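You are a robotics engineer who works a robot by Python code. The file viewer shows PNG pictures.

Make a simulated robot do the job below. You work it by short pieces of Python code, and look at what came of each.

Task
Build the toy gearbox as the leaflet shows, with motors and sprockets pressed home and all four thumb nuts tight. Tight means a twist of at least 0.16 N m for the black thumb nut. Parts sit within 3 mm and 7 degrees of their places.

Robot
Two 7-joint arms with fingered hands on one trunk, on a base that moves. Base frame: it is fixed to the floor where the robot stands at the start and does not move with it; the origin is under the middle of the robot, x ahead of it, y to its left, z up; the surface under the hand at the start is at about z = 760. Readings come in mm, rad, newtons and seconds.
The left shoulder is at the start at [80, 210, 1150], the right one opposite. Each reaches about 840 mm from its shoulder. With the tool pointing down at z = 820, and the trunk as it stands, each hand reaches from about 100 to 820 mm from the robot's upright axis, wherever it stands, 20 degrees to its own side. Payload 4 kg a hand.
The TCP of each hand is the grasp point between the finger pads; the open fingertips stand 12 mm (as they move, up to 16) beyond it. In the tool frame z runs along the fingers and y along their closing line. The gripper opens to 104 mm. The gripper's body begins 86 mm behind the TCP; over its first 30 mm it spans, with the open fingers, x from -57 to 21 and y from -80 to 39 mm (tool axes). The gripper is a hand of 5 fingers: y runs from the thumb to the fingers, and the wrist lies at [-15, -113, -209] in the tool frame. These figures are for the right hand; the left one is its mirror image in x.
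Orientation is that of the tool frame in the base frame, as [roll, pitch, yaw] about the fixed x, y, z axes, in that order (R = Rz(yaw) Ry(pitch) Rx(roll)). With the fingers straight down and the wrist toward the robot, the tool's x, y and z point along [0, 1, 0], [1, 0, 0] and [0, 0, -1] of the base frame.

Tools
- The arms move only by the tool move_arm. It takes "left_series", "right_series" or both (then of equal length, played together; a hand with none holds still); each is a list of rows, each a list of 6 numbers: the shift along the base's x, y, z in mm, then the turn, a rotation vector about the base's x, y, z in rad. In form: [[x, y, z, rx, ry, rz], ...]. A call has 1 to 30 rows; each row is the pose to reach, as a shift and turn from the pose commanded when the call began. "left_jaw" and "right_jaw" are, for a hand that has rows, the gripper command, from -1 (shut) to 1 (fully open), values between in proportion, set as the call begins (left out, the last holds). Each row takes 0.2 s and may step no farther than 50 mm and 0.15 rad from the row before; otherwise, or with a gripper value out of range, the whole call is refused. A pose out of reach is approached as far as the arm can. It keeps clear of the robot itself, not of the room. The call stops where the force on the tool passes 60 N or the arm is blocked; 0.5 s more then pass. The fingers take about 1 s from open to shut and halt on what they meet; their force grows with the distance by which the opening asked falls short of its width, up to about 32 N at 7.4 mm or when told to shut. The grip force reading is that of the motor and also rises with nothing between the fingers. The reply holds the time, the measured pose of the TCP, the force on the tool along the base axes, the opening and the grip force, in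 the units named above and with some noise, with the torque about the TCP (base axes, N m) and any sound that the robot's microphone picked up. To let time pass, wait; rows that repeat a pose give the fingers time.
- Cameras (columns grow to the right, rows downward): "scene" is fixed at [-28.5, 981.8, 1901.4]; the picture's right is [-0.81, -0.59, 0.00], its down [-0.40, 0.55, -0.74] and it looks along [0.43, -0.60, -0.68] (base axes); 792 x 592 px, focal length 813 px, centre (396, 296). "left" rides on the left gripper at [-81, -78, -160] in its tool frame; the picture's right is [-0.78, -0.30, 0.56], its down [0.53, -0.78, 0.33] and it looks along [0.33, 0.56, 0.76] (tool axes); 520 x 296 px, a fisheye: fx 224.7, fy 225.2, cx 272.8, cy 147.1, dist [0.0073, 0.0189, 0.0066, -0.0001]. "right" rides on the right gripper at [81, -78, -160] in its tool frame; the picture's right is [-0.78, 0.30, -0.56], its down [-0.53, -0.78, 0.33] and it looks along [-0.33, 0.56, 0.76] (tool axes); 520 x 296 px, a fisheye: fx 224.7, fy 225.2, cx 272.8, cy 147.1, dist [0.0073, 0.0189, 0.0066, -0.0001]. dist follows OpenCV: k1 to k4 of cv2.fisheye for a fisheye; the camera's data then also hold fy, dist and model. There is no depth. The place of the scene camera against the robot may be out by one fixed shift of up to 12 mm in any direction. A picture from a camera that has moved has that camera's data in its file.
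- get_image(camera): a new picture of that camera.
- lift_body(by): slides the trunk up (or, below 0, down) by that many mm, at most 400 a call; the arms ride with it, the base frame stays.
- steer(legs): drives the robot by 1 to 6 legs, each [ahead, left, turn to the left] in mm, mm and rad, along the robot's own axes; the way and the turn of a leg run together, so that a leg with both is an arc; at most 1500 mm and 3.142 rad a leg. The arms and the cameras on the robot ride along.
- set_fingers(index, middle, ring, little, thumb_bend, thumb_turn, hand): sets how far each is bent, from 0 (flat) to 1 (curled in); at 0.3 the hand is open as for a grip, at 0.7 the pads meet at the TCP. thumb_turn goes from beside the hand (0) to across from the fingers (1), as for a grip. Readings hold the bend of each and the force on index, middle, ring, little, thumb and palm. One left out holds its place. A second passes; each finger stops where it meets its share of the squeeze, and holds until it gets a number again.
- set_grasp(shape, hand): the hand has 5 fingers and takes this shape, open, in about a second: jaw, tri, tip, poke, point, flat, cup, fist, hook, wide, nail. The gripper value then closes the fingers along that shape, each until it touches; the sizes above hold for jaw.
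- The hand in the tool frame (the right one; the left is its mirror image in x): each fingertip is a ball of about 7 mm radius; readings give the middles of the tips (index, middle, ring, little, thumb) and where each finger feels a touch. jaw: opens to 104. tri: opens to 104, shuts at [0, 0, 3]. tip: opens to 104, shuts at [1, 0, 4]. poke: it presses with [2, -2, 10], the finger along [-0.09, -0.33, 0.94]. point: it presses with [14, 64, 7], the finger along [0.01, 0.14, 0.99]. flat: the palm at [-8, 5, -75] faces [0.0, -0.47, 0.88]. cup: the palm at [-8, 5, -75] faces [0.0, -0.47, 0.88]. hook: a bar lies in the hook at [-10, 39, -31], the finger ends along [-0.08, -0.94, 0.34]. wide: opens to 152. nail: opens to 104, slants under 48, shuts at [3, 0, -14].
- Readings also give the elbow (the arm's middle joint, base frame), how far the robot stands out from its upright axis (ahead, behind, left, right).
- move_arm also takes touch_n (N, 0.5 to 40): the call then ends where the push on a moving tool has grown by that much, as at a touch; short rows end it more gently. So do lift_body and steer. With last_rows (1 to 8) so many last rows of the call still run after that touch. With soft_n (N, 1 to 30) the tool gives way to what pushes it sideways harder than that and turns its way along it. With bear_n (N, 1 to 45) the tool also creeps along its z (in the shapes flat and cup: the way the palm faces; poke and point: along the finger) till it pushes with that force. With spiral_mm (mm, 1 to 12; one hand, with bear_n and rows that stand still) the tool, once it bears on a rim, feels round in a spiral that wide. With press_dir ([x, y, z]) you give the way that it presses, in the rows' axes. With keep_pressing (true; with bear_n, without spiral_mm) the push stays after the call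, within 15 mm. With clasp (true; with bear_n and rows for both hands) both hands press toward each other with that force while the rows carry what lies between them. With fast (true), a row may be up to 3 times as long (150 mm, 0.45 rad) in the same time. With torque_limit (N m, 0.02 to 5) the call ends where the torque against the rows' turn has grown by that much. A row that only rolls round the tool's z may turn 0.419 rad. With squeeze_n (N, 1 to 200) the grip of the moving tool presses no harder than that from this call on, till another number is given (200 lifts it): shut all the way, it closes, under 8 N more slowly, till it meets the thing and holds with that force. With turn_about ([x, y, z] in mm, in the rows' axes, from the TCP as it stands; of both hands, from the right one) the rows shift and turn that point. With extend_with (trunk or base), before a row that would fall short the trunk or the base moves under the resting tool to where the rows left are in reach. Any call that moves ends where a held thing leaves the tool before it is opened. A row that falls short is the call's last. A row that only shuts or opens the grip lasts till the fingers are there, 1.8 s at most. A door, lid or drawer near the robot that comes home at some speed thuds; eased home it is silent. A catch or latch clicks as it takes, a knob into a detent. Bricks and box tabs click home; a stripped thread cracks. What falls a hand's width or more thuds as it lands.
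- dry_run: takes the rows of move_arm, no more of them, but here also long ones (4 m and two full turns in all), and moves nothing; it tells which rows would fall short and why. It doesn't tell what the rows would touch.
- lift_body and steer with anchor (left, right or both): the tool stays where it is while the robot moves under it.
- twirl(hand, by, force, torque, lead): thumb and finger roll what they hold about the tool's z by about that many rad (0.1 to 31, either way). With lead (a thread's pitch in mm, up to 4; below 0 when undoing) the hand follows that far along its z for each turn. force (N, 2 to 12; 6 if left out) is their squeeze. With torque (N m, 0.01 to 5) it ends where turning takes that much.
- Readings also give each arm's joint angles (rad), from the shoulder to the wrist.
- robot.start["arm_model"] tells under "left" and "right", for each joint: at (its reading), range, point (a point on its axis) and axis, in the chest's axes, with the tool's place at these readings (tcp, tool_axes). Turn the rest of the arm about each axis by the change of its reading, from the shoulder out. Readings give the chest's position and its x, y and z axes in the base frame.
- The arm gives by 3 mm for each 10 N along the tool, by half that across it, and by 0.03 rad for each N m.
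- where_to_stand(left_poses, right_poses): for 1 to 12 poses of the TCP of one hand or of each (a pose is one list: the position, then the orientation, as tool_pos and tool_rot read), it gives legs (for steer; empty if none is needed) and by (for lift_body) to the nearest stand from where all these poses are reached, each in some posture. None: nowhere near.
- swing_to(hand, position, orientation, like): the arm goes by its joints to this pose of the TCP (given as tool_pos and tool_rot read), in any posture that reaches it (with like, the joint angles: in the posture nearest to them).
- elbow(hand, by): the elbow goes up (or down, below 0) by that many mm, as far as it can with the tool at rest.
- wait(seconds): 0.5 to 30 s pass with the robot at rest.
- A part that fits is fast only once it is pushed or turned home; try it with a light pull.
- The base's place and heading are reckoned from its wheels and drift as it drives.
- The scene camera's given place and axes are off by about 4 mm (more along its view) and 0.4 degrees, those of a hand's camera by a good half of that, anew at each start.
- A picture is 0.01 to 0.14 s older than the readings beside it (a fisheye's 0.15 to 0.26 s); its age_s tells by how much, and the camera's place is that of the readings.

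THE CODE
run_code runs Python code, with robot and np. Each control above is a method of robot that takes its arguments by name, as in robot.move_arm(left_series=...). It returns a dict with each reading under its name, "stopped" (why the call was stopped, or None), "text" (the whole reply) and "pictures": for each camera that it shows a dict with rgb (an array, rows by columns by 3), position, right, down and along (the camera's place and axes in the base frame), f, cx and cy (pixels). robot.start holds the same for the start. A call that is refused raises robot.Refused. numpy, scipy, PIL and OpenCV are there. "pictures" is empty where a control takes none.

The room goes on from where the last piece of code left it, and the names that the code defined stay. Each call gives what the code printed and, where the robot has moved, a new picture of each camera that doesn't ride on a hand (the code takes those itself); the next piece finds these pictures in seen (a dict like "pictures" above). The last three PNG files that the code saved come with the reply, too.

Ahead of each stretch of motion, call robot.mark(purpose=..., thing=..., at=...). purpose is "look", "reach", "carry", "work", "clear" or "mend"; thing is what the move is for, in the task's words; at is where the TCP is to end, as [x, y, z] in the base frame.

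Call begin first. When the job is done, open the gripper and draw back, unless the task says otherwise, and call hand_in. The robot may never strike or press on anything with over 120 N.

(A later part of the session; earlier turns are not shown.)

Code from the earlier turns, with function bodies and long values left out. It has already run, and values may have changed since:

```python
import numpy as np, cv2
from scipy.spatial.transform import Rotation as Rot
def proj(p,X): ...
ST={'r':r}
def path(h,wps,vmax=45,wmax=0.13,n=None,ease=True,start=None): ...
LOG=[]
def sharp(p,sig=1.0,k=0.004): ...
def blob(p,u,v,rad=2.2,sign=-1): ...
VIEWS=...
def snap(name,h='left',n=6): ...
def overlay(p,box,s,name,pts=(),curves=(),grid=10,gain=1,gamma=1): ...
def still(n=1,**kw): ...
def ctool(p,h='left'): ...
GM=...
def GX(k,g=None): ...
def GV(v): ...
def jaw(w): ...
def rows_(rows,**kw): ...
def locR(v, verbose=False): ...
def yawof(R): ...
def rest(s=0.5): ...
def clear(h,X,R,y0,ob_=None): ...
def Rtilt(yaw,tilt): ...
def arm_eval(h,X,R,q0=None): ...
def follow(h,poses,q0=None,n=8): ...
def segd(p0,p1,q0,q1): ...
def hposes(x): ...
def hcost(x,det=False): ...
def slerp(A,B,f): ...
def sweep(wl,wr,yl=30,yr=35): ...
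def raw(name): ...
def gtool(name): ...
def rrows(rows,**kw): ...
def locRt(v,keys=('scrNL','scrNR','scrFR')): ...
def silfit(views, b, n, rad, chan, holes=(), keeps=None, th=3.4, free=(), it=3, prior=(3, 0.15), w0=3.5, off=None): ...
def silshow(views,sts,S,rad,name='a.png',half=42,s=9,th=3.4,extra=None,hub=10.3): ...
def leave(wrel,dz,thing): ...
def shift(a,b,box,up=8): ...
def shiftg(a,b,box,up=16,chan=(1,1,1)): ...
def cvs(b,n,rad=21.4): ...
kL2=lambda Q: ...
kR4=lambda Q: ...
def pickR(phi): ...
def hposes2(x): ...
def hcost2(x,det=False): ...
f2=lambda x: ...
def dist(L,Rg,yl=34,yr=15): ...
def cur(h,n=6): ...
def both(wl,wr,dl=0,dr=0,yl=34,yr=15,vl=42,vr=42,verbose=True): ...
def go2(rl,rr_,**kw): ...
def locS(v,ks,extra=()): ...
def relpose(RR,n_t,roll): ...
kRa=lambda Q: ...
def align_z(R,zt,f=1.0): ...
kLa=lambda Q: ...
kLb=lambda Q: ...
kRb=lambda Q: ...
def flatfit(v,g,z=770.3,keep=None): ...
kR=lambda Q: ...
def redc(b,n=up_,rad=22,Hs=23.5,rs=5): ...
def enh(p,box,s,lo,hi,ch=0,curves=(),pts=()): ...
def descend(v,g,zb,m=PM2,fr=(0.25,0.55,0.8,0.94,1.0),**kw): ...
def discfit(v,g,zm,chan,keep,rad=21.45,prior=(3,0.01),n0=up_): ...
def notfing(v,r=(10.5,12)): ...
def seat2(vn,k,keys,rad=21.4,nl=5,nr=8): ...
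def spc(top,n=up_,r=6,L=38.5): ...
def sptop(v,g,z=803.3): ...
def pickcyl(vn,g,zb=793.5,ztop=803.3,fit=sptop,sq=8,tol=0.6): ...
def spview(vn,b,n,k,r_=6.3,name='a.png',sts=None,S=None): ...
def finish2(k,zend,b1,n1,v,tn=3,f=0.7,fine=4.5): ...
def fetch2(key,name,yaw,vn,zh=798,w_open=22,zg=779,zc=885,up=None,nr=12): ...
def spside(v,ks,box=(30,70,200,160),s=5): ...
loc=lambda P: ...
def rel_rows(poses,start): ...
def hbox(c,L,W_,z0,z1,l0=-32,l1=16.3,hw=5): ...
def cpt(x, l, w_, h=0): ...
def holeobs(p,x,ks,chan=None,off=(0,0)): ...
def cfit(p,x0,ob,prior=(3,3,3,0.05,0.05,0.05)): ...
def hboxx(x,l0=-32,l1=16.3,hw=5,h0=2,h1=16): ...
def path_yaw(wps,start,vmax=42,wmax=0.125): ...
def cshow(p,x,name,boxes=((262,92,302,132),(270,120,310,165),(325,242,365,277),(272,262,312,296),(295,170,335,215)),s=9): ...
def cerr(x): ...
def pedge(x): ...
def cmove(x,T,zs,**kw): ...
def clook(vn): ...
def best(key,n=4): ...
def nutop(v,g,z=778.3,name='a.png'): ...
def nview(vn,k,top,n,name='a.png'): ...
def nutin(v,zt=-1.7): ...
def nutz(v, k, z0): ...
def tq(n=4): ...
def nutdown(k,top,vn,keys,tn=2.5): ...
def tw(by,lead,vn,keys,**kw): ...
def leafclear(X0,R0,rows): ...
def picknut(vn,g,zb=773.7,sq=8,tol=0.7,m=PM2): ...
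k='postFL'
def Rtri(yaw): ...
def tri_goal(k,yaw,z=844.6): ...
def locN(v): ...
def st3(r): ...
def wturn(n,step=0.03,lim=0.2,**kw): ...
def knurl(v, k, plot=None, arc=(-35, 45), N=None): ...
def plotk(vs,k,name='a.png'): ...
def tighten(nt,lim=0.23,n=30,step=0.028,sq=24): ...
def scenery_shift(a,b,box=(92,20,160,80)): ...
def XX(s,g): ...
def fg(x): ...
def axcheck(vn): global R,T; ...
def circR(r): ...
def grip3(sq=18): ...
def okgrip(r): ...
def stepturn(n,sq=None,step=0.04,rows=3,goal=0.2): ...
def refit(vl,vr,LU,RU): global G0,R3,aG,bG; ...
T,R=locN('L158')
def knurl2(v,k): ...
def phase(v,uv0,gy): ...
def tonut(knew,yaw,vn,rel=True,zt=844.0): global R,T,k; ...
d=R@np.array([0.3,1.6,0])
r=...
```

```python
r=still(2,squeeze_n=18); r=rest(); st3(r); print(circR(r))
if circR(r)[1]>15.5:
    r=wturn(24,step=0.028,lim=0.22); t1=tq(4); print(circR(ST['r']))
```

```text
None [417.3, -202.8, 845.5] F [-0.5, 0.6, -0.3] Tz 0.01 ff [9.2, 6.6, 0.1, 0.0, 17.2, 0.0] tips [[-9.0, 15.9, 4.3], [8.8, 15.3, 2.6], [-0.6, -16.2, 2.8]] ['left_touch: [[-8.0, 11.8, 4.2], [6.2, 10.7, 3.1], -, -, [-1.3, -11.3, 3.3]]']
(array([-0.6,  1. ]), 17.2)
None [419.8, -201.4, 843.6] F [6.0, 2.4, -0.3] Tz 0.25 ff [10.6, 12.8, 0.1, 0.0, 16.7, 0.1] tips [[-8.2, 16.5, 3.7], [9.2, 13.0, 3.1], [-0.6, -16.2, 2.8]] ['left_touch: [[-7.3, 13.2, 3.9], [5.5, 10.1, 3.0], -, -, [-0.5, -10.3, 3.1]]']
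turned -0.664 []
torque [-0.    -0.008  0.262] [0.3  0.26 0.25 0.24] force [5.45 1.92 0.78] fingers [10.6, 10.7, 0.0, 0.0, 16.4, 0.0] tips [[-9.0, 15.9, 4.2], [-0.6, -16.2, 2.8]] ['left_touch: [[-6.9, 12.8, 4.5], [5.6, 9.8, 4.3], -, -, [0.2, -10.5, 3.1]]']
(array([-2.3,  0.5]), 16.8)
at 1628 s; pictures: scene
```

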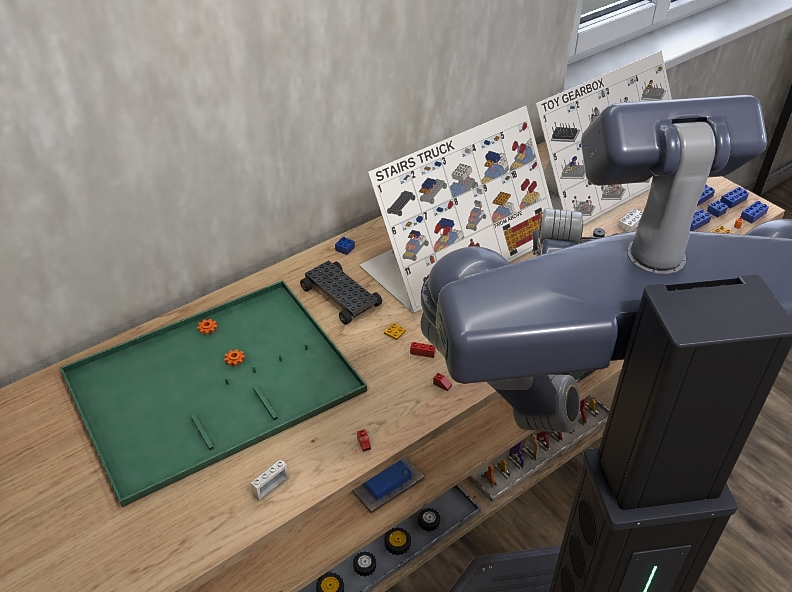

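```python
nt=tonut('postNR',-66,'160',rel=True)
```

```text
L160 delta [ 1.98  1.65 -0.31] {'postNR': [0.0, -0.0], 'scrNR': [0.0, 0.1]}
corr [  3.74  -0.44 -17.27] [ 0.002 -0.007  0.006]
None
None [361.6, -360.7, 844.9] F [0.1, 1.1, 0.1] Tz -0.03 ff [0.1, 0.0, 0.1, 0.1, 0.0, 0.0] tips [[-9.5, 22.8, 4.2], [8.3, 23.0, 4.2], [-0.1, -23.5, 2.7]] []
[271.4, 47.6, 984.1]
L160b delta [ 1.04  1.12 -0.12] {'postNR': [0.0, 0.1], 'scrNR': [0.0, -0.0]}
[ 360.349 -360.877  844.145] axis in tool [0.76 0.26 3.31] [-0.05, -0.06, -0.07]
ball heights [840.7 840.8 840.6]
at 1643 s; pictures: scene, a.png
```

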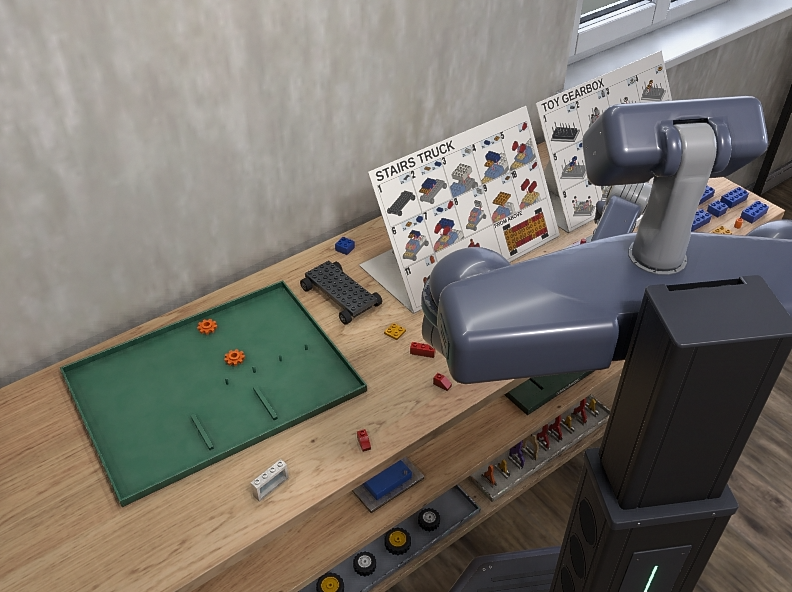

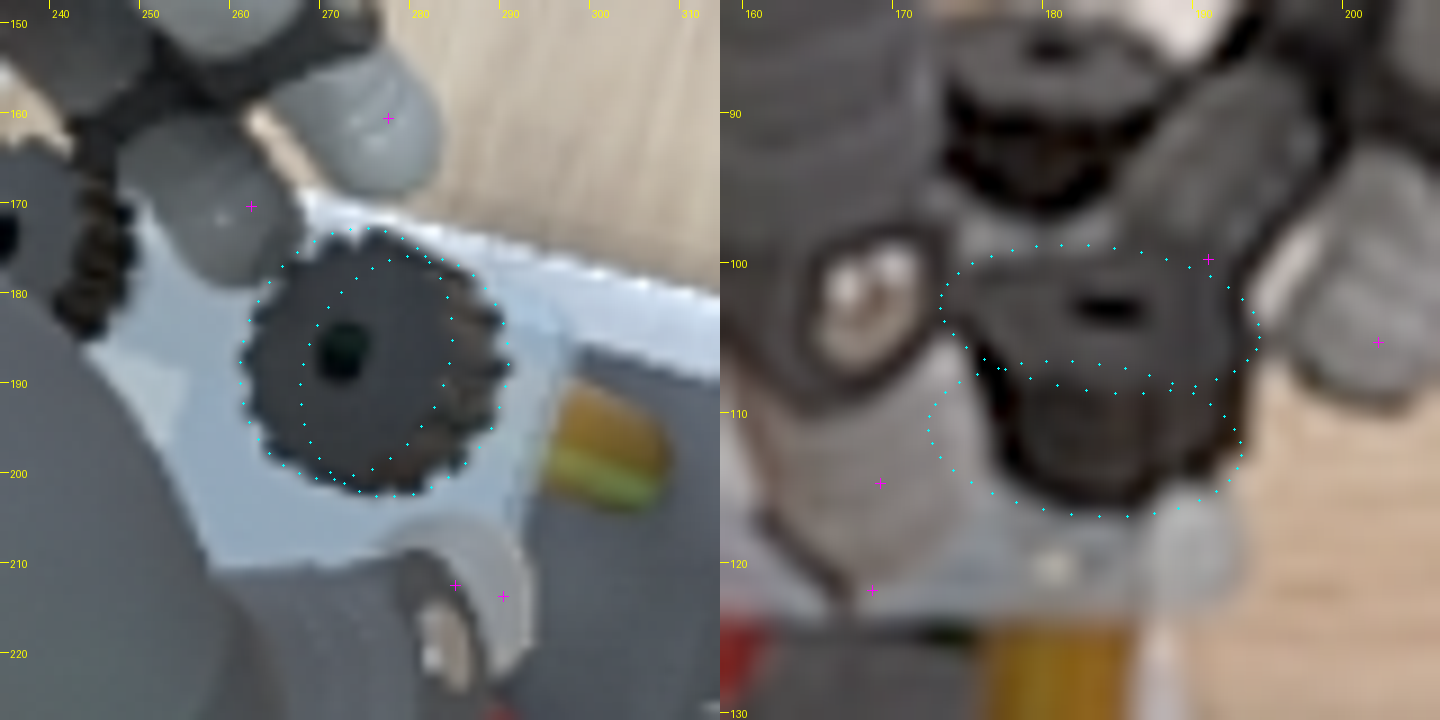

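```python
robot.mark(purpose='work',thing='thumb nut',at=[round(float(GX(k)[0])),round(float(GX(k)[1])),844])
d=R@np.array([0.5,-0.6,0]); d[2]=0.4
r=rows_([d*0.3,d*0.7,d],left_jaw=-1,squeeze_n=7); st3(r); print(circR(r),r['left_grip_force'])
for i in range(3): r=rest(); st3(r); print(circR(r),r['left_grip_force'])
```

```text
None [361.9, -360.9, 845.1] F [0.3, -1.2, 1.0] Tz 0.05 ff [4.8, 3.8, 0.0, 0.0, 6.0, 0.0] tips [[-9.4, 16.3, 5.0], [9.2, 15.9, 3.4], [0.1, -17.5, 3.0]] ['left_touch: [[-6.7, 11.5, 5.4], [5.4, 12.2, 4.2], -, -, [-0.4, -11.0, 3.4]]']
(array([-0.4,  0.6]), 18.1) 6.9
None [361.8, -360.9, 845.1] F [0.3, -2.7, -0.5] Tz -0.02 ff [4.9, 3.8, 0.0, 0.1, 5.9, 0.0] tips [[-9.4, 16.3, 5.0], [9.2, 15.9, 3.4], [0.1, -17.5, 3.0]] ['left_touch: [[-6.2, 12.0, 5.0], [4.9, 11.7, 3.8], -, -, [-1.0, -10.9, 3.0]]']
(array([-0.4,  0.6]), 18.1) 7.0
None [361.8, -360.9, 845.1] F [1.4, -1.2, 0.1] Tz 0.05 ff [4.9, 3.7, 0.0, 0.0, 5.8, 0.1] tips [[-9.4, 16.3, 5.0], [9.2, 15.9, 3.4], [0.1, -17.5, 3.0]] ['left_touch: [[-6.7, 11.1, 5.0], [4.2, 12.4, 4.3], -, -, [-1.1, -10.9, 2.6]]']
(array([-0.4,  0.6]), 18.1) 6.9
None [361.8, -360.9, 845.1] F [1.3, -2.4, 0.0] Tz 0.02 ff [4.8, 3.7, 0.0, 0.1, 5.9, 0.0] tips [[-9.4, 16.3, 5.0], [9.2, 15.9, 3.4], [0.1, -17.5, 3.0]] ['left_touch: [[-7.6, 11.1, 4.6], [4.6, 11.8, 4.3], -, -, [-0.7, -11.2, 2.9]]']
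(array([-0.4,  0.6]), 18.1) 6.8
at 1647 s; pictures: scene
```

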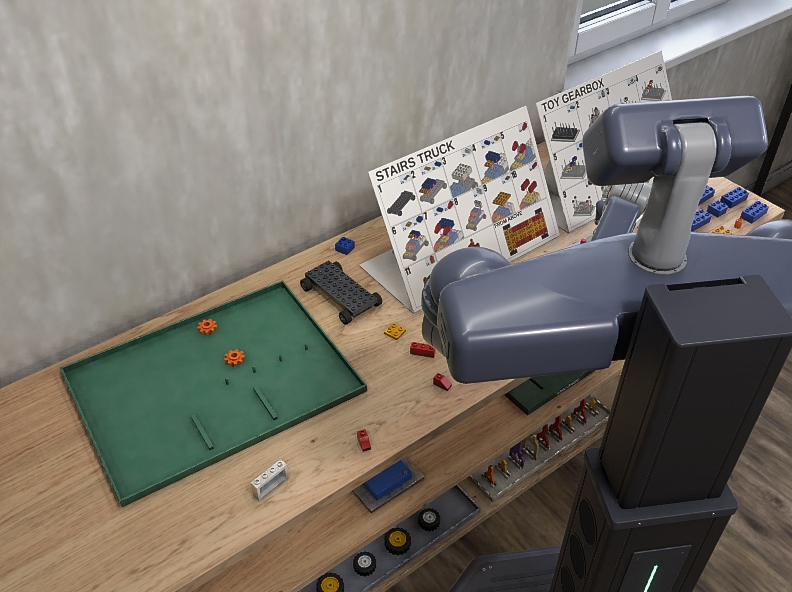

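```python
r=still(2,squeeze_n=17); r=rest(); st3(r); print(circR(r))
for it in range(4):
    if circR(ST['r'])[1]<15.8: print('soft'); break
    r=wturn(7,step=0.028,lim=0.2); 
    if circR(r)[1]<15.3: print('soft',circR(r)); still(2,left_jaw=jaw(31)); break
    t1=tq(2); print(circR(ST['r']))
    if t1[2]>0.17: break
```

```text
None [361.7, -360.9, 845.0] F [1.1, -2.1, -0.1] Tz 0.01 ff [10.0, 8.4, 0.0, 0.0, 14.9, 0.0] tips [[-8.6, 14.6, 5.7], [8.8, 16.1, 3.7], [-0.9, -15.6, 2.9]] ['left_touch: [[-7.3, 11.0, 4.3], [5.7, 10.9, 2.6], -, -, [-0.6, -11.2, 3.2]]']
(array([1.3, 1.1]), 16.8)
None [362.1, -362.4, 845.2] F [1.0, -3.3, -0.3] Tz 0.03 ff [10.9, 7.6, 0.0, 0.0, 14.8, 0.1] tips [[-10.5, 14.5, 3.6], [8.8, 16.1, 3.7], [-0.8, -15.7, 1.9]] ['left_touch: [[-8.0, 11.0, 4.1], [5.7, 11.5, 2.4], -, -, [-0.1, -10.5, 2.6]]']
turned -0.185 []
torque [-0.035 -0.005  0.04 ] [0.06 0.02] force [ 0.86 -3.29  0.14] fingers [11.0, 7.5, 0.1, 0.0, 14.6, 0.0] tips [[-10.5, 14.5, 3.6], [-0.8, -15.7, 1.9]] ['left_touch: [[-7.5, 10.6, 3.9], [5.9, 11.6, 3.0], -, -, [-1.1, -10.8, 2.8]]']
(array([0.3, 1.3]), 17.1)
None [361.8, -362.8, 845.4] F [0.7, -4.8, 0.5] Tz -0.01 ff [11.8, 9.3, 0.0, 0.0, 14.0, 0.1] tips [[-8.2, 15.0, 3.5], [8.8, 16.1, 3.7], [0.3, -15.9, 1.7]] ['left_touch: [[-6.7, 10.6, 4.7], [6.5, 10.8, 3.0], -, -, [-0.6, -11.4, 2.5]]']
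turned -0.203 []
torque [-0.015  0.01  -0.005] [ 0.02 -0.03] force [ 0.45 -3.95 -0.03] fingers [11.7, 9.1, 0.1, 0.1, 14.1, 0.0] tips [[-8.2, 15.0, 3.5], [-0.3, -16.8, 2.6]] ['left_touch: [[-6.6, 11.0, 3.6], [6.5, 10.7, 2.7], -, -, [-0.4, -11.1, 3.1]]']
(array([1.3, 0.5]), 17.3)
None [361.9, -362.9, 845.4] F [0.0, -3.4, -1.2] Tz 0.04 ff [11.7, 9.3, 0.0, 0.0, 14.0, 0.0] tips [[-7.5, 14.7, 4.7], [9.2, 13.3, 4.1], [-0.3, -16.8, 2.6]] ['left_touch: [[-6.6, 11.6, 4.0], [5.4, 11.0, 3.2], -, -, [-1.2, -11.0, 2.5]]']
turned -0.195 []
torque [-0.02   0.015  0.025] [0.01 0.04] force [ 0.34 -3.36  0.12] fingers [11.4, 9.3, 0.0, 0.1, 13.9, 0.0] tips [[-7.5, 14.7, 4.7], [-0.3, -16.8, 2.6]] ['left_touch: [[-6.0, 10.3, 3.7], [6.6, 11.4, 5.2], -, -, [-0.5, -11.0, 3.2]]']
(array([1.3, 0.1]), 17.0)
None [361.9, -362.8, 845.6] F [-1.0, -3.6, 0.0] Tz 0.06 ff [11.9, 9.5, 0.0, 0.0, 13.7, 0.0] tips [[-7.5, 14.7, 4.7], [9.3, 15.2, 4.0], [-0.3, -16.8, 2.6]] ['left_touch: [[-5.8, 10.8, 4.2], [6.3, 12.1, 4.4], -, -, [-0.2, -10.9, 3.4]]']
turned -0.196 []
torque [-0.015  0.01   0.04 ] [0.04 0.04] force [-0.64 -3.98  0.24] fingers [12.4, 9.6, 0.1, 0.1, 14.6, 0.1] tips [[-7.5, 14.7, 4.7], [0.7, -16.7, 2.1]] ['left_touch: [[-6.7, 11.7, 3.9], [6.3, 12.2, 4.0], -, -, [-0.5, -10.2, 3.3]]']
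(array([1.3, 0.2]), 16.9)
at 1664 s; pictures: scene
```

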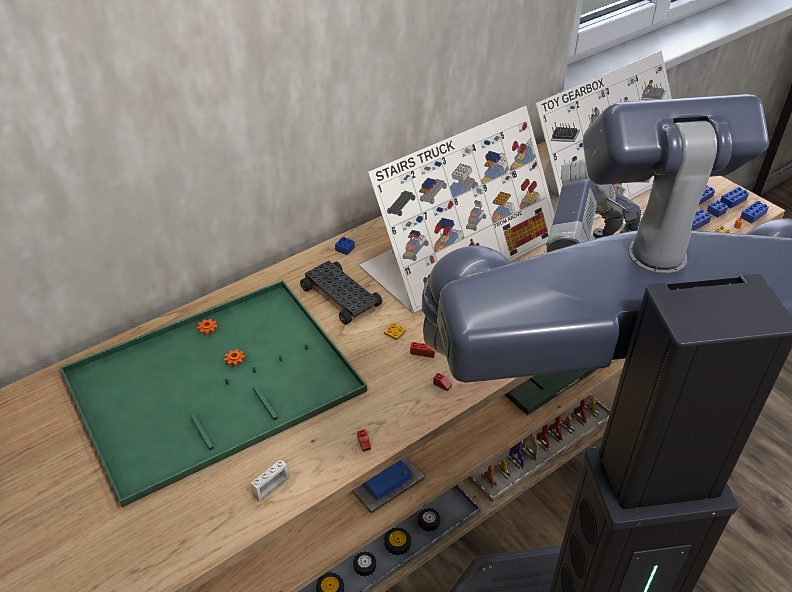

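```python
print([l for l in LOG[-1]['text'].split('\n') if 'allow' in l],LOG[-1]['left_joint angles'],LOG[-1]['left_elbow'])
print(robot.dry_run(left_series=[[0,0,0,0,0,-0.1*(i+1)] for i in range(9)])['text'][:400])
snap('L161',n=4); snap('R161','right',10); locR('R161',True)
for v in ('R158','R161'):
    p=GV(v)
    for s in ('postNR','postNL','postFL'):
        uv=blob(p,*proj(p,XX(s,GM)),2.2); zs=np.arange(842,850,0.05); dd=np.linalg.norm(proj(p,np.c_[np.tile(GX(s)[:2],(len(zs),1)),zs])-uv,axis=1); print(v,s,zs[dd.argmin()].round(2),dd.min().round(2))
p=GV('R161'); overlay(sharp(p,1.0,0.015),(130,50,220,140),10,'b.png',pts=[XX('postNR',GM)],gamma=0.7)
overlay(raw('L161'),(220,130,360,270),6,'a.png',pts=[XX('postNR',GM)],gamma=0.7)
```

```text
["left joints allow a turn about the tool's z of: [0.349, -1.571]"] [-0.81, 1.134, 0.625, 0.656, -0.105, -1.154, -0.766] [314.1, 28.0, 999.4]
left hand would fall short: row 6, 7, 8, 9 (row 6: joint 4 at its end (1 is at the shoulder); short by 3.0 mm and 0.122 rad; no clear posture reaches the last pose from here; it does with the base 71.0 mm ahead and -71.0 to the left; it does with the tool turned by [-0.506, -0.157, 0.017] rad about the base axes; with extend_with the robot looks for a place from which the rows are in reach)
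left f
R161 [-0.25   0.125] [-0.25  -0.125]
R158 postNR 846.4 0.44
R158 postNL 846.0 0.31
R158 postFL 845.9 0.03
R161 postNR 846.2 0.51
R161 postNL 846.2 0.2
R161 postFL 846.1 0.12
at 1671 s; pictures: scene, b.png, a.png
```

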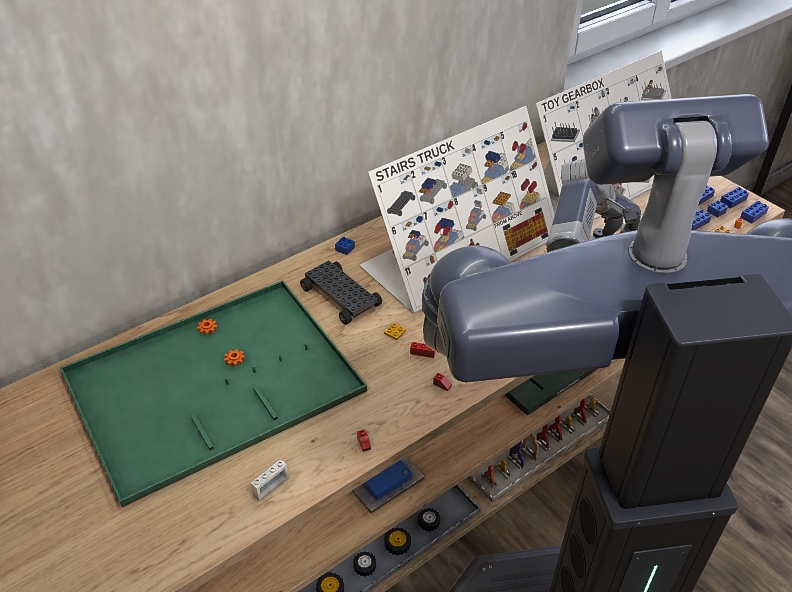

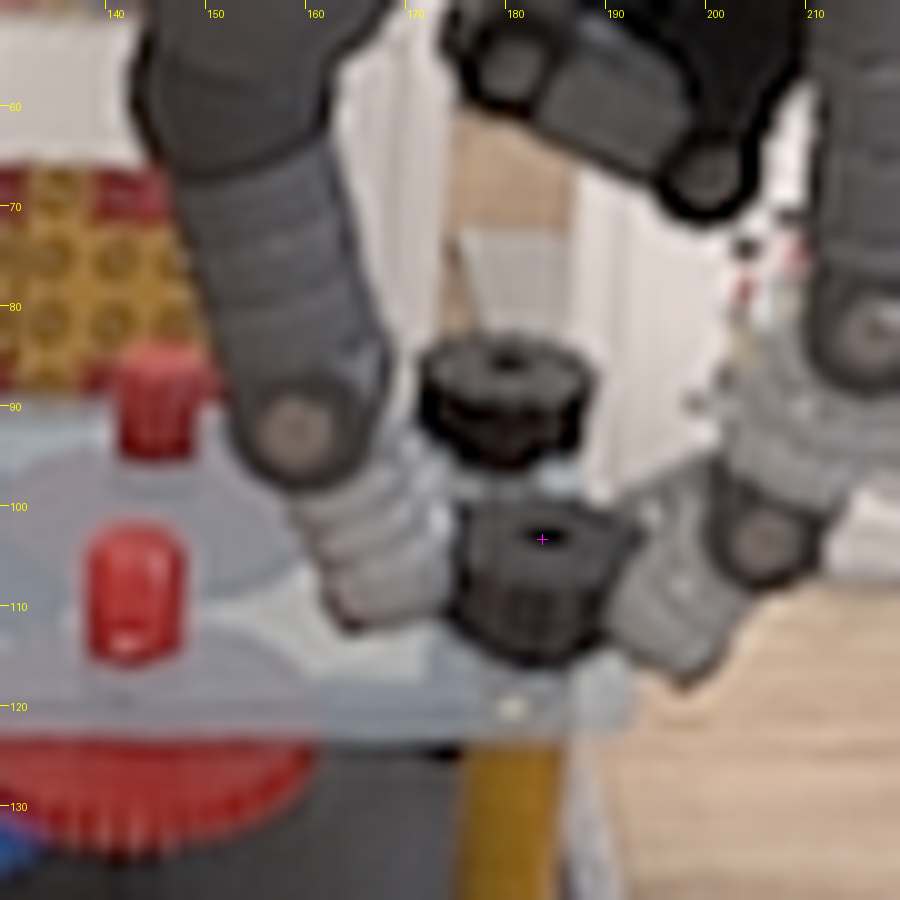

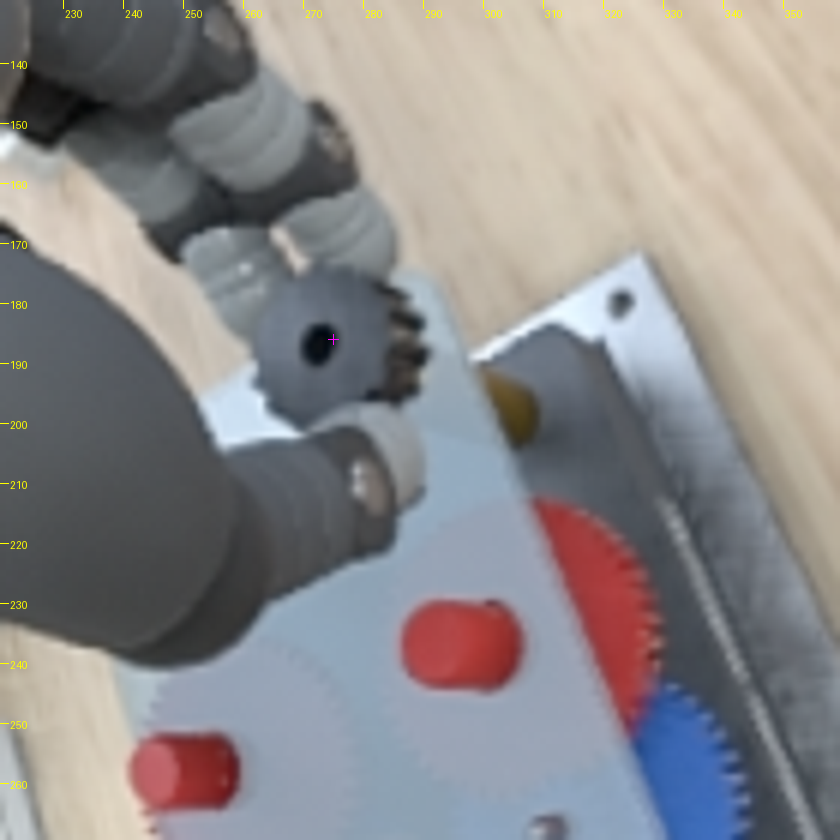

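```python
known=('time','left','right','trunk','robot x','stands','chest','stopped','fingers rolled','strokes')
for x in LOG[-110:]:
    o=[l for l in x['text'].split('\n') if l and not l.startswith(known)]
    if o: print(x['time'],o)
r=wturn(15,step=0.028,lim=0.18); print(circR(r)); t1=tq(3)
```

```text
None [362.3, -362.6, 845.3] F [1.6, -2.7, 0.6] Tz 0.07 ff [8.1, 9.2, 0.0, 0.0, 14.9, 0.0] tips [[-9.7, 12.9, 4.4], [10.0, 13.6, 3.3], [0.6, -15.2, 2.3]] ['left_touch: [[-8.0, 11.2, 4.3], [8.1, 11.0, 2.6], -, -, [-1.2, -11.5, 2.5]]']
turned -0.417 []
(array([0.6, 0.7]), 15.9)
torque [-0.017  0.027  0.083] [0.1  0.09 0.06] force [ 1.17 -2.83  0.01] fingers [8.2, 9.1, 0.1, 0.0, 14.8, 0.1] tips [[-9.7, 12.9, 4.4], [0.6, -15.2, 2.3]] ['left_touch: [[-8.2, 10.9, 4.1], [7.7, 11.5, 3.3], -, -, [-1.7, -11.4, 2.1]]']
at 1678 s; pictures: scene
```

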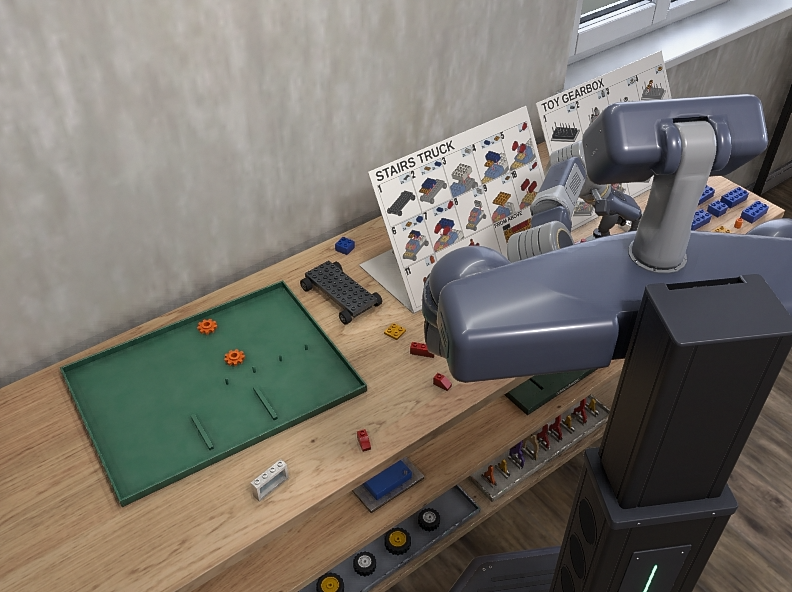

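```python
print(LOG[-1]['left_joint angles'])
X,R=cur('left'); y0=yawof(R); print(y0)
a=np.radians(-70-y0); n=int(np.ceil(a/0.14))+1
rows=[[0]*6,[0]*6]+[[0,0,0,0,0,a*f] for f in (np.cumsum(np.r_[0.6,np.ones(n-2),0.4])/(n-1))]
r=rows_(rows,left_jaw=jaw(31)); r=rest(); st3(r); print(r['left_joint angles']); nt=axcheck('162')
```

```text
[-0.614, 1.346, 0.621, 0.176, 0.024, -1.173, -1.199]
-134.75467039511042
None [363.0, -360.5, 845.9] F [-0.2, -0.2, 0.7] Tz 0.0 ff [0.0, 0.0, 0.0, 0.1, 0.1, 0.0] tips [[-9.1, 23.8, 4.2], [9.5, 22.1, 3.8], [0.0, -24.6, 2.6]] []
[-0.979, 1.056, 0.548, 0.791, -0.6, -1.072, 0.185]
L162 delta [ 0.8   0.47 -0.78] {'postNR': [-0.1, -0.0], 'scrNR': [0.1, 0.1]}
[ 361.125 -360.517  844.557] axis in tool [-0.06  0.25  3.31] [0.12, 0.1, -0.21]
ball heights [841.4 841.7 840.9]
at 1690 s; pictures: scene, a.png
```

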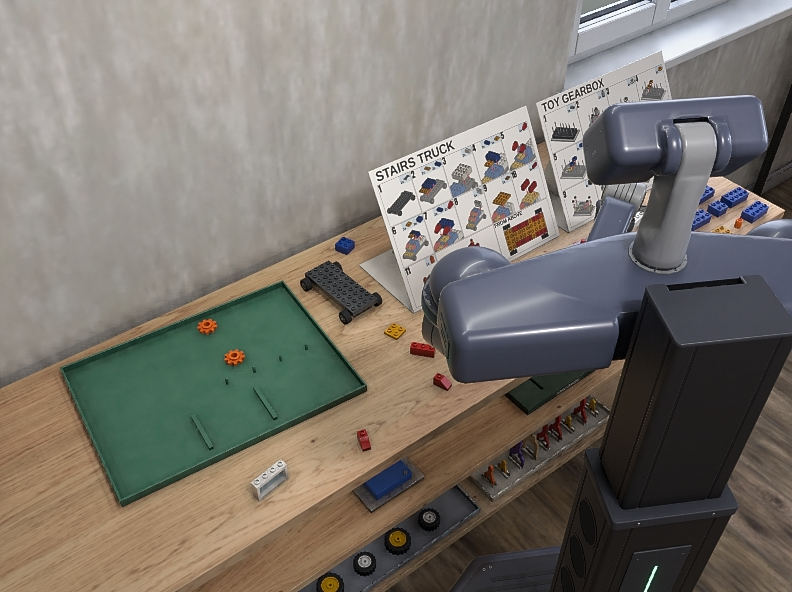

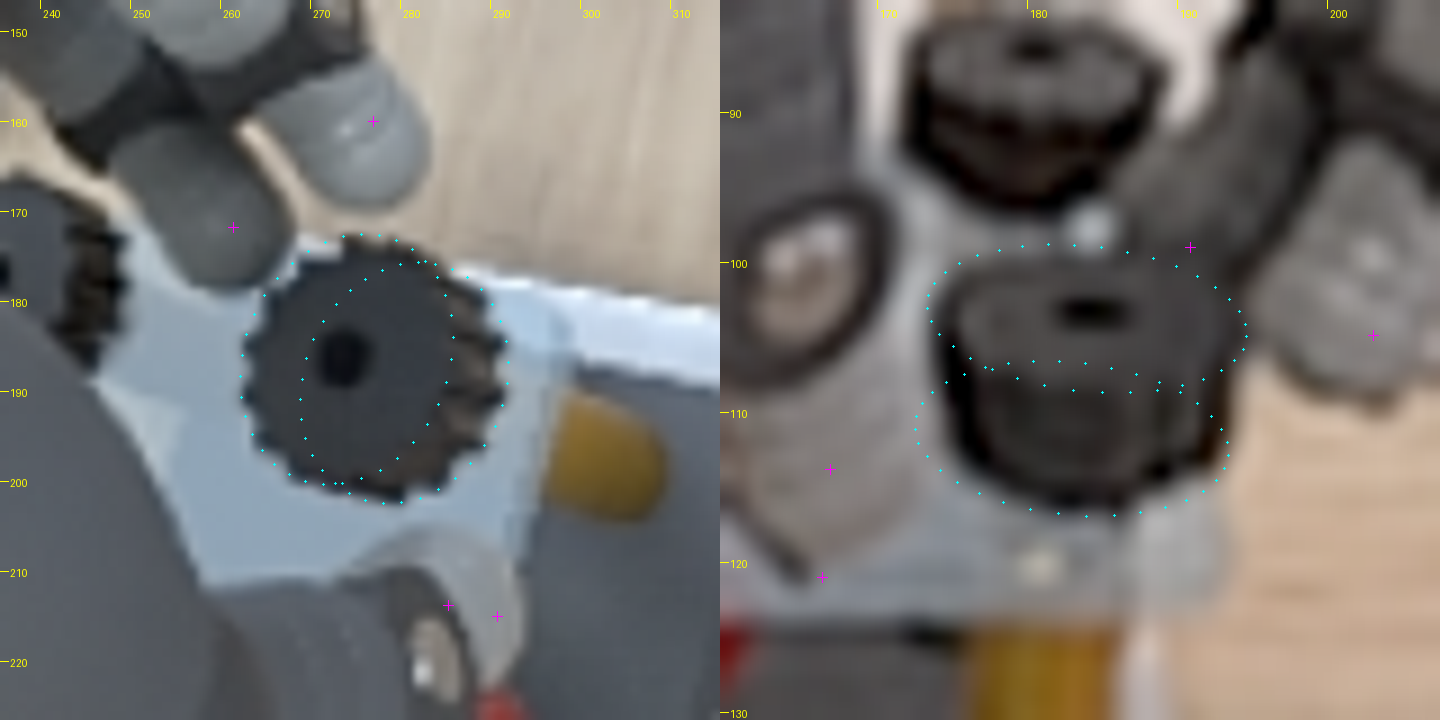

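```python
d=R@np.array([-0.4,-0.3,0]); d[2]=-0.4
r=rows_([d*0.3,d*0.7,d],left_jaw=-1,squeeze_n=7); r=rest(); st3(r); print(circR(r),r['left_grip_force'])
if circR(r)[1]>16.4 and r['left_finger forces'][4]>5:
    r=still(2,squeeze_n=18); r=rest(); st3(r); print(circR(r))
    if circR(r)[1]>15.8:
        r=wturn(10,step=0.028,lim=0.22); print(circR(r))
        if circR(r)[1]>15.3 and not r['stopped'] and r['left_wrist_torque'][2]<0.2: r=wturn(7,step=0.028,lim=0.12); print(circR(r))
        t1=tq(4); print(circR(ST['r']))
```

```text
None [363.0, -360.3, 845.8] F [1.1, -2.7, 0.0] Tz 0.02 ff [2.7, 3.2, 0.0, 0.0, 3.7, 0.1] tips [[-8.9, 16.6, 4.0], [9.2, 15.5, 3.3], [-0.2, -15.4, 2.8]] ['left_touch: [[-7.0, 12.3, 2.5], [6.0, 12.3, 4.6], -, -, [-0.2, -10.1, 1.9]]']
(array([-0.7,  1.6]), 17.0) 6.0
at 1695 s; pictures: scene
```

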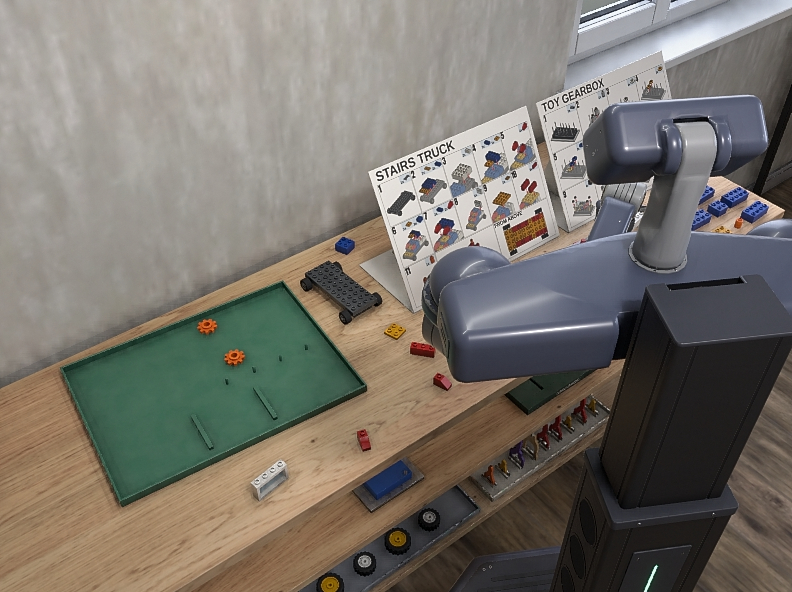

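```python
for i in range(4): r=rest(); st3(r); print(circR(r),r['left_grip_force'])
```

```text
None [362.8, -360.1, 845.8] F [0.8, -2.3, 0.5] Tz -0.01 ff [2.7, 3.9, 0.0, 0.0, 4.3, 0.1] tips [[-8.9, 16.6, 4.0], [9.2, 15.5, 3.3], [-0.2, -15.4, 2.8]] ['left_touch: [[-7.3, 12.9, 2.5], [5.9, 12.0, 4.5], -, -, [-0.4, -8.8, 3.2]]']
(array([-0.7,  1.6]), 17.0) 7.2
None [362.8, -360.1, 845.8] F [1.3, -2.2, -0.2] Tz 0.0 ff [2.8, 3.9, 0.1, 0.1, 4.2, 0.1] tips [[-8.9, 16.6, 4.0], [9.2, 15.5, 3.3], [-0.2, -15.4, 2.8]] ['left_touch: [[-6.7, 12.6, 3.0], [5.4, 12.3, 4.3], -, -, [0.0, -9.7, 3.0]]']
(array([-0.7,  1.6]), 17.0) 7.1
None [362.8, -360.1, 845.8] F [0.8, -2.8, 0.0] Tz -0.01 ff [2.8, 4.0, 0.0, 0.0, 4.3, 0.0] tips [[-8.9, 16.6, 4.0], [9.2, 15.5, 3.3], [-0.2, -15.4, 2.8]] ['left_touch: [[-6.9, 13.0, 2.1], [6.2, 11.5, 4.3], -, -, [-0.2, -10.3, 2.6]]']
(array([-0.7,  1.6]), 17.0) 6.9
None [362.7, -360.2, 846.0] F [0.7, -2.6, 0.6] Tz -0.01 ff [2.7, 4.1, 0.0, 0.0, 4.0, 0.0] tips [[-8.5, 17.3, 4.7], [9.2, 15.5, 3.3], [0.0, -16.0, 2.8]] ['left_touch: [[-7.0, 13.0, 2.7], [5.9, 12.7, 4.4], -, -, [1.6, -9.9, 3.3]]']
(array([-1.2,  1.4]), 17.5) 7.1
at 1700 s; pictures: scene
```

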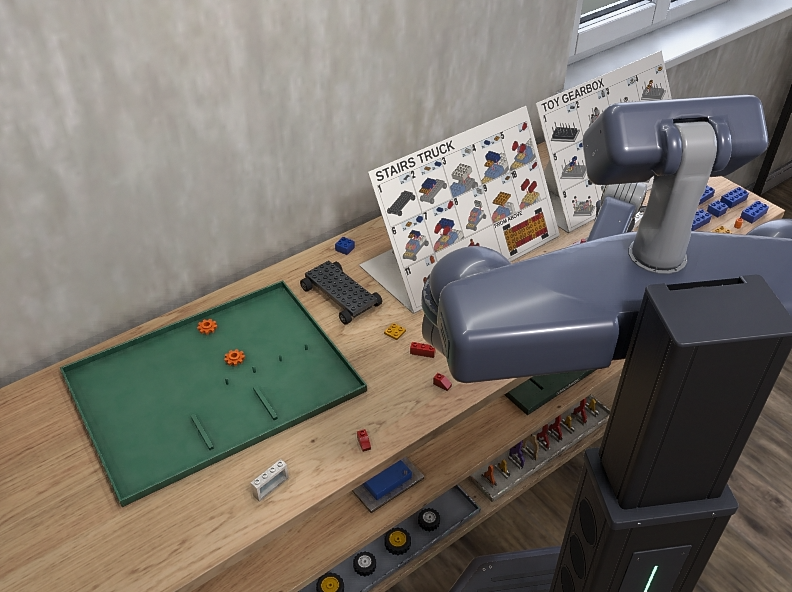

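```python
r=still(2,squeeze_n=18); r=rest(); st3(r); print(circR(r))
if circR(r)[1]>15.8:
    r=wturn(10,step=0.028,lim=0.22); print(circR(r))
    if circR(r)[1]>15.3 and not r['stopped'] and r['left_wrist_torque'][2]<0.2: r=wturn(7,step=0.028,lim=0.12); print(circR(r))
    t1=tq(4); print(circR(ST['r']))
```

```text
None [362.4, -361.1, 846.1] F [1.5, -3.6, -0.1] Tz 0.06 ff [9.1, 11.5, 0.0, 0.1, 15.0, 0.0] tips [[-9.5, 16.3, 3.3], [7.8, 14.7, 4.2], [0.0, -16.0, 2.8]] ['left_touch: [[-6.3, 11.2, 3.5], [5.8, 10.9, 4.6], -, -, [-0.1, -10.5, 3.2]]']
(array([-2.2,  0.9]), 17.0)
None [362.6, -360.5, 845.7] F [3.1, -4.0, 1.2] Tz 0.1 ff [10.0, 12.2, 0.0, 0.1, 16.4, 0.0] tips [[-7.4, 17.2, 3.9], [8.3, 13.9, 3.7], [-0.4, -15.4, 3.2]] ['left_touch: [[-6.6, 13.5, 3.4], [6.1, 10.5, 4.1], -, -, [-1.5, -11.2, 2.9]]']
turned -0.272 []
(array([-2.6,  1.2]), 16.7)
None [362.5, -360.8, 845.6] F [2.4, -3.3, -0.1] Tz 0.11 ff [8.3, 11.6, 0.0, 0.0, 14.4, 0.0] tips [[-7.4, 17.2, 3.9], [9.2, 14.4, 4.6], [-0.4, -15.4, 3.2]] ['left_touch: [[-6.1, 12.8, 4.0], [6.6, 10.0, 2.8], -, -, [-0.5, -10.6, 2.6]]']
turned -0.194 []
(array([-1.5,  1.4]), 16.8)
torque [-0.02   0.012  0.078] [0.08 0.09 0.08 0.06] force [ 2.35 -3.27  0.58] fingers [8.0, 12.1, 0.0, 0.1, 14.2, 0.1] tips [[-7.4, 17.2, 3.9], [0.3, -15.8, 1.6]] ['left_touch: [[-6.3, 13.0, 3.7], [6.8, 10.2, 2.6], -, -, [-1.2, -11.1, 2.8]]']
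(array([-1.6,  1.2]), 17.1)
at 1710 s; pictures: scene
```

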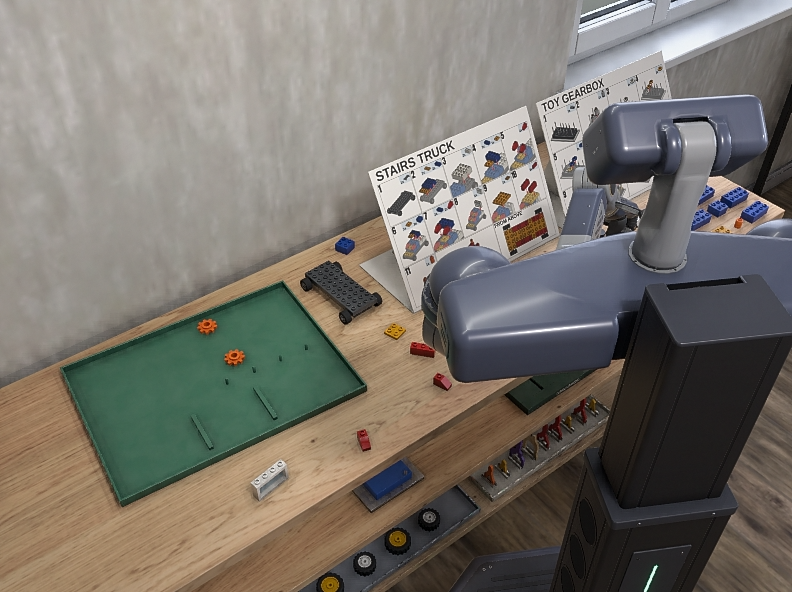

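```python
snap('L163',n=4); r=wturn(7,step=0.028,lim=0.14); print(circR(r),r['left_joint angles'][3]); t1=tq(4); snap('L164',n=4)
print([phase(v,(272.6,186),0) for v in ('L160b','L161','L162','L163','L164')],[round(yawof(ctool(VIEWS[v][0])[1]),1) for v in ('L160b','L161','L162','L163','L164')])
plotk(['L162','L163','L164'],k)
```

```text
None [363.2, -363.4, 845.1] F [2.2, -2.8, 1.0] Tz 0.14 ff [10.0, 11.9, 0.0, 0.1, 15.6, 0.0] tips [[-9.2, 16.3, 3.7], [8.5, 12.4, 4.0], [-0.7, -16.0, 3.1]] ['left_touch: [[-6.4, 12.3, 4.4], [7.0, 10.1, 2.5], -, -, [-0.7, -11.2, 3.5]]']
turned -0.199 []
(array([-3.4,  0.6]), 16.8) 0.672
torque [-0.008 -0.002  0.103] [0.1  0.08 0.13 0.1 ] force [ 2.52 -3.05  0.97] fingers [9.7, 12.1, 0.1, 0.1, 15.5, 0.1] tips [[-9.2, 16.3, 3.7], [-0.7, -16.0, 3.1]] ['left_touch: [[-5.3, 12.1, 4.3], [7.4, 9.7, 3.3], -, -, [-0.7, -11.0, 2.6]]']
[(10.7, 33.9), (17.9, 36.4), (22.4, 36.7), (4.6, 36.7), (24.5, 30.3)] [np.float64(-66.3), np.float64(-110.9), np.float64(-70.3), np.float64(-97.1), np.float64(-108.6)]
L162 yaw -70.3 N 14 phase16 -4.6
L163 yaw -97.1 N 14 phase16 -0.3
L164 yaw -108.6 N 14 phase16 -7.6
at 1720 s; pictures: scene, a.png
```

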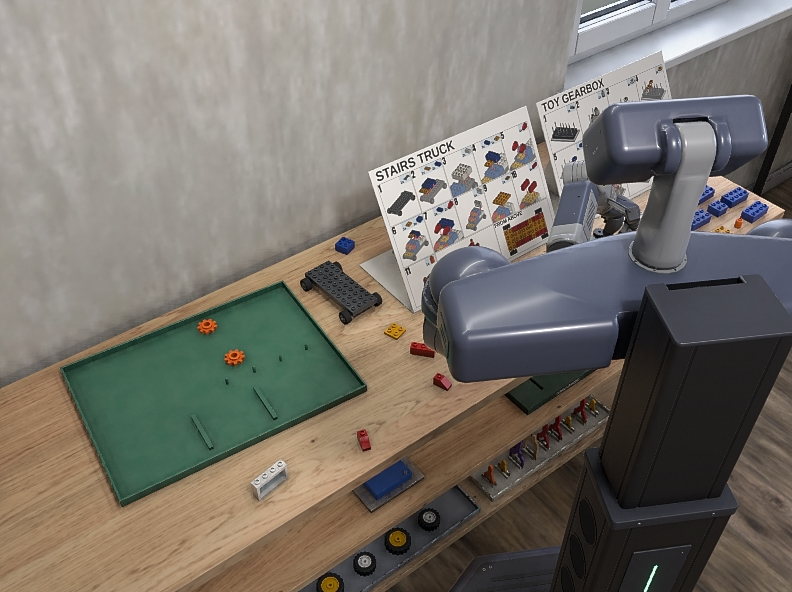

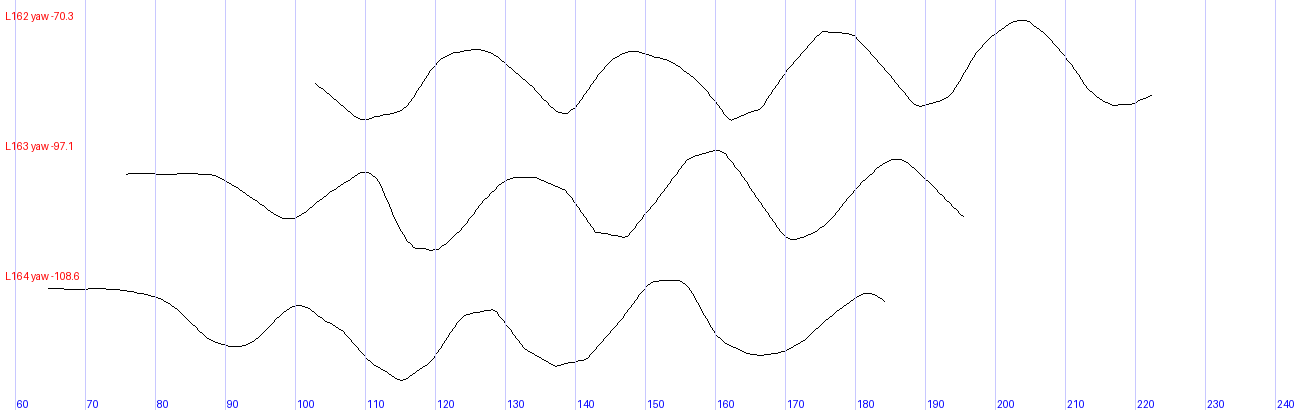

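```python
f=np.array(ST['r']['left_mean force']); d=np.r_[f[:2]*0.15,0]
r=rows_([d,d],squeeze_n=27); r=rest(); st3(r); print(circR(r))
if circR(r)[1]>15.2:
    r=wturn(5,step=0.028,lim=0.16); print(circR(r),r['left_joint angles'][3]); t1=tq(4); print(circR(ST['r'])); snap('L165',n=4)
    print([phase(v,(272.6,186),0) for v in ('L164','L165')],[round(yawof(ctool(VIEWS[v][0])[1]),1) for v in ('L164','L165')])
```

```text
None [362.1, -361.4, 845.2] F [0.9, -2.0, 0.8] Tz 0.04 ff [13.1, 13.7, 0.1, 0.0, 22.9, 0.0] tips [[-8.6, 16.2, 4.1], [10.3, 12.7, 4.3], [2.5, -14.6, 2.7]] ['left_touch: [[-6.1, 12.7, 3.4], [7.9, 9.5, 3.0], -, -, [1.2, -10.8, 3.2]]']
(array([-1.6,  1.3]), 16.4)
None [362.7, -361.8, 845.4] F [2.0, -2.4, -0.1] Tz 0.16 ff [13.5, 14.1, 0.1, 0.0, 23.3, 0.0] tips [[-8.6, 16.2, 4.1], [11.3, 12.8, 2.8], [0.5, -15.7, 2.5]] ['left_touch: [[-6.0, 12.3, 3.0], [8.3, 8.9, 3.4], -, -, [0.8, -10.5, 3.6]]']
turned -0.136 []
(array([-0.9,  1.1]), 16.9) 0.572
torque [-0.005 -0.008  0.155] [0.18 0.14 0.16 0.14] force [ 1.5  -2.64  0.03] fingers [12.7, 14.3, 0.0, 0.1, 23.0, 0.0] tips [[-8.6, 16.2, 4.1], [0.5, -15.7, 2.5]] ['left_touch: [[-6.6, 12.1, 3.1], [8.4, 9.0, 4.0], -, -, [1.4, -10.9, 3.5]]']
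(array([-0.9,  1.1]), 16.9)
[(24.5, 30.3), (16.9, 37.2)] [np.float64(-108.6), np.float64(-116.7)]
at 1729 s; pictures: scene
```

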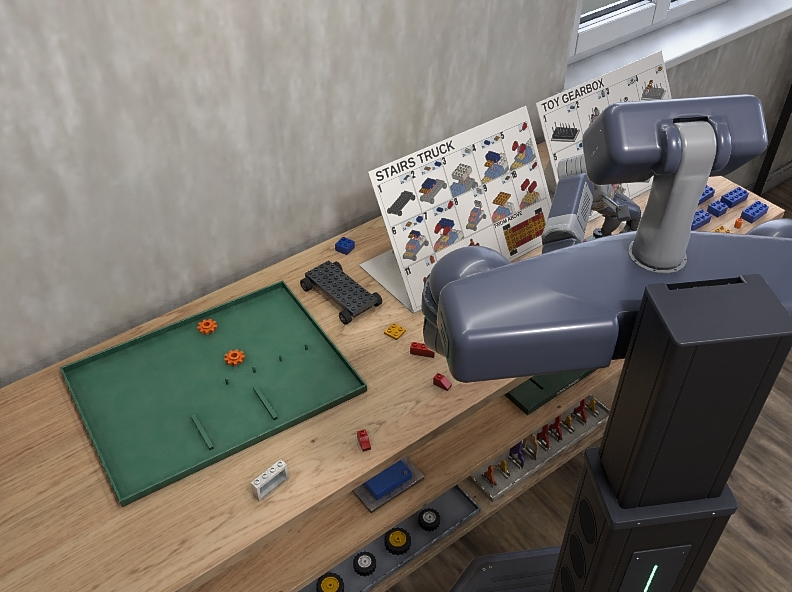

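```python
r=wturn(6,step=0.028,lim=0.14); print(circR(r),r['left_joint angles'][3])
if circR(r)[1]<14.8: still(2,left_jaw=jaw(31)); print('opened')
else:
    t1=tq(4); print(circR(ST['r'])); snap('L166',n=4)
    print([phase(v,(272.6,186),0) for v in ('L165','L166')],[round(yawof(ctool(VIEWS[v][0])[1]),1) for v in ('L165','L166')])
```

```text
None [363.9, -362.0, 845.3] F [3.0, -3.9, -0.9] Tz 0.13 ff [16.3, 18.2, 0.0, 0.0, 24.7, 0.0] tips [[-6.9, 15.9, 4.2], [10.9, 12.0, 3.0], [-0.7, -15.2, 3.0]] ['left_touch: [[-4.8, 13.0, 4.9], [8.0, 8.8, 3.7], -, -, [-1.7, -11.0, 3.3]]']
turned -0.165 []
(array([-0.9,  0.9]), 16.1) 0.419
torque [-0.012 -0.015  0.15 ] [0.14 0.15 0.16 0.15] force [ 2.7  -2.85 -0.03] fingers [14.8, 20.2, 0.0, 0.0, 24.6, 0.0] tips [[-6.5, 15.6, 3.2], [1.7, -15.9, 1.9]] ['left_touch: [[-5.2, 12.0, 2.5], [8.4, 10.1, 3.3], -, -, [2.0, -11.2, 2.8]]']
(array([-0.7,  0.3]), 16.4)
[(16.9, 37.2), (11.0, 32.5)] [np.float64(-116.7), np.float64(-126.1)]
at 1737 s; pictures: scene
```

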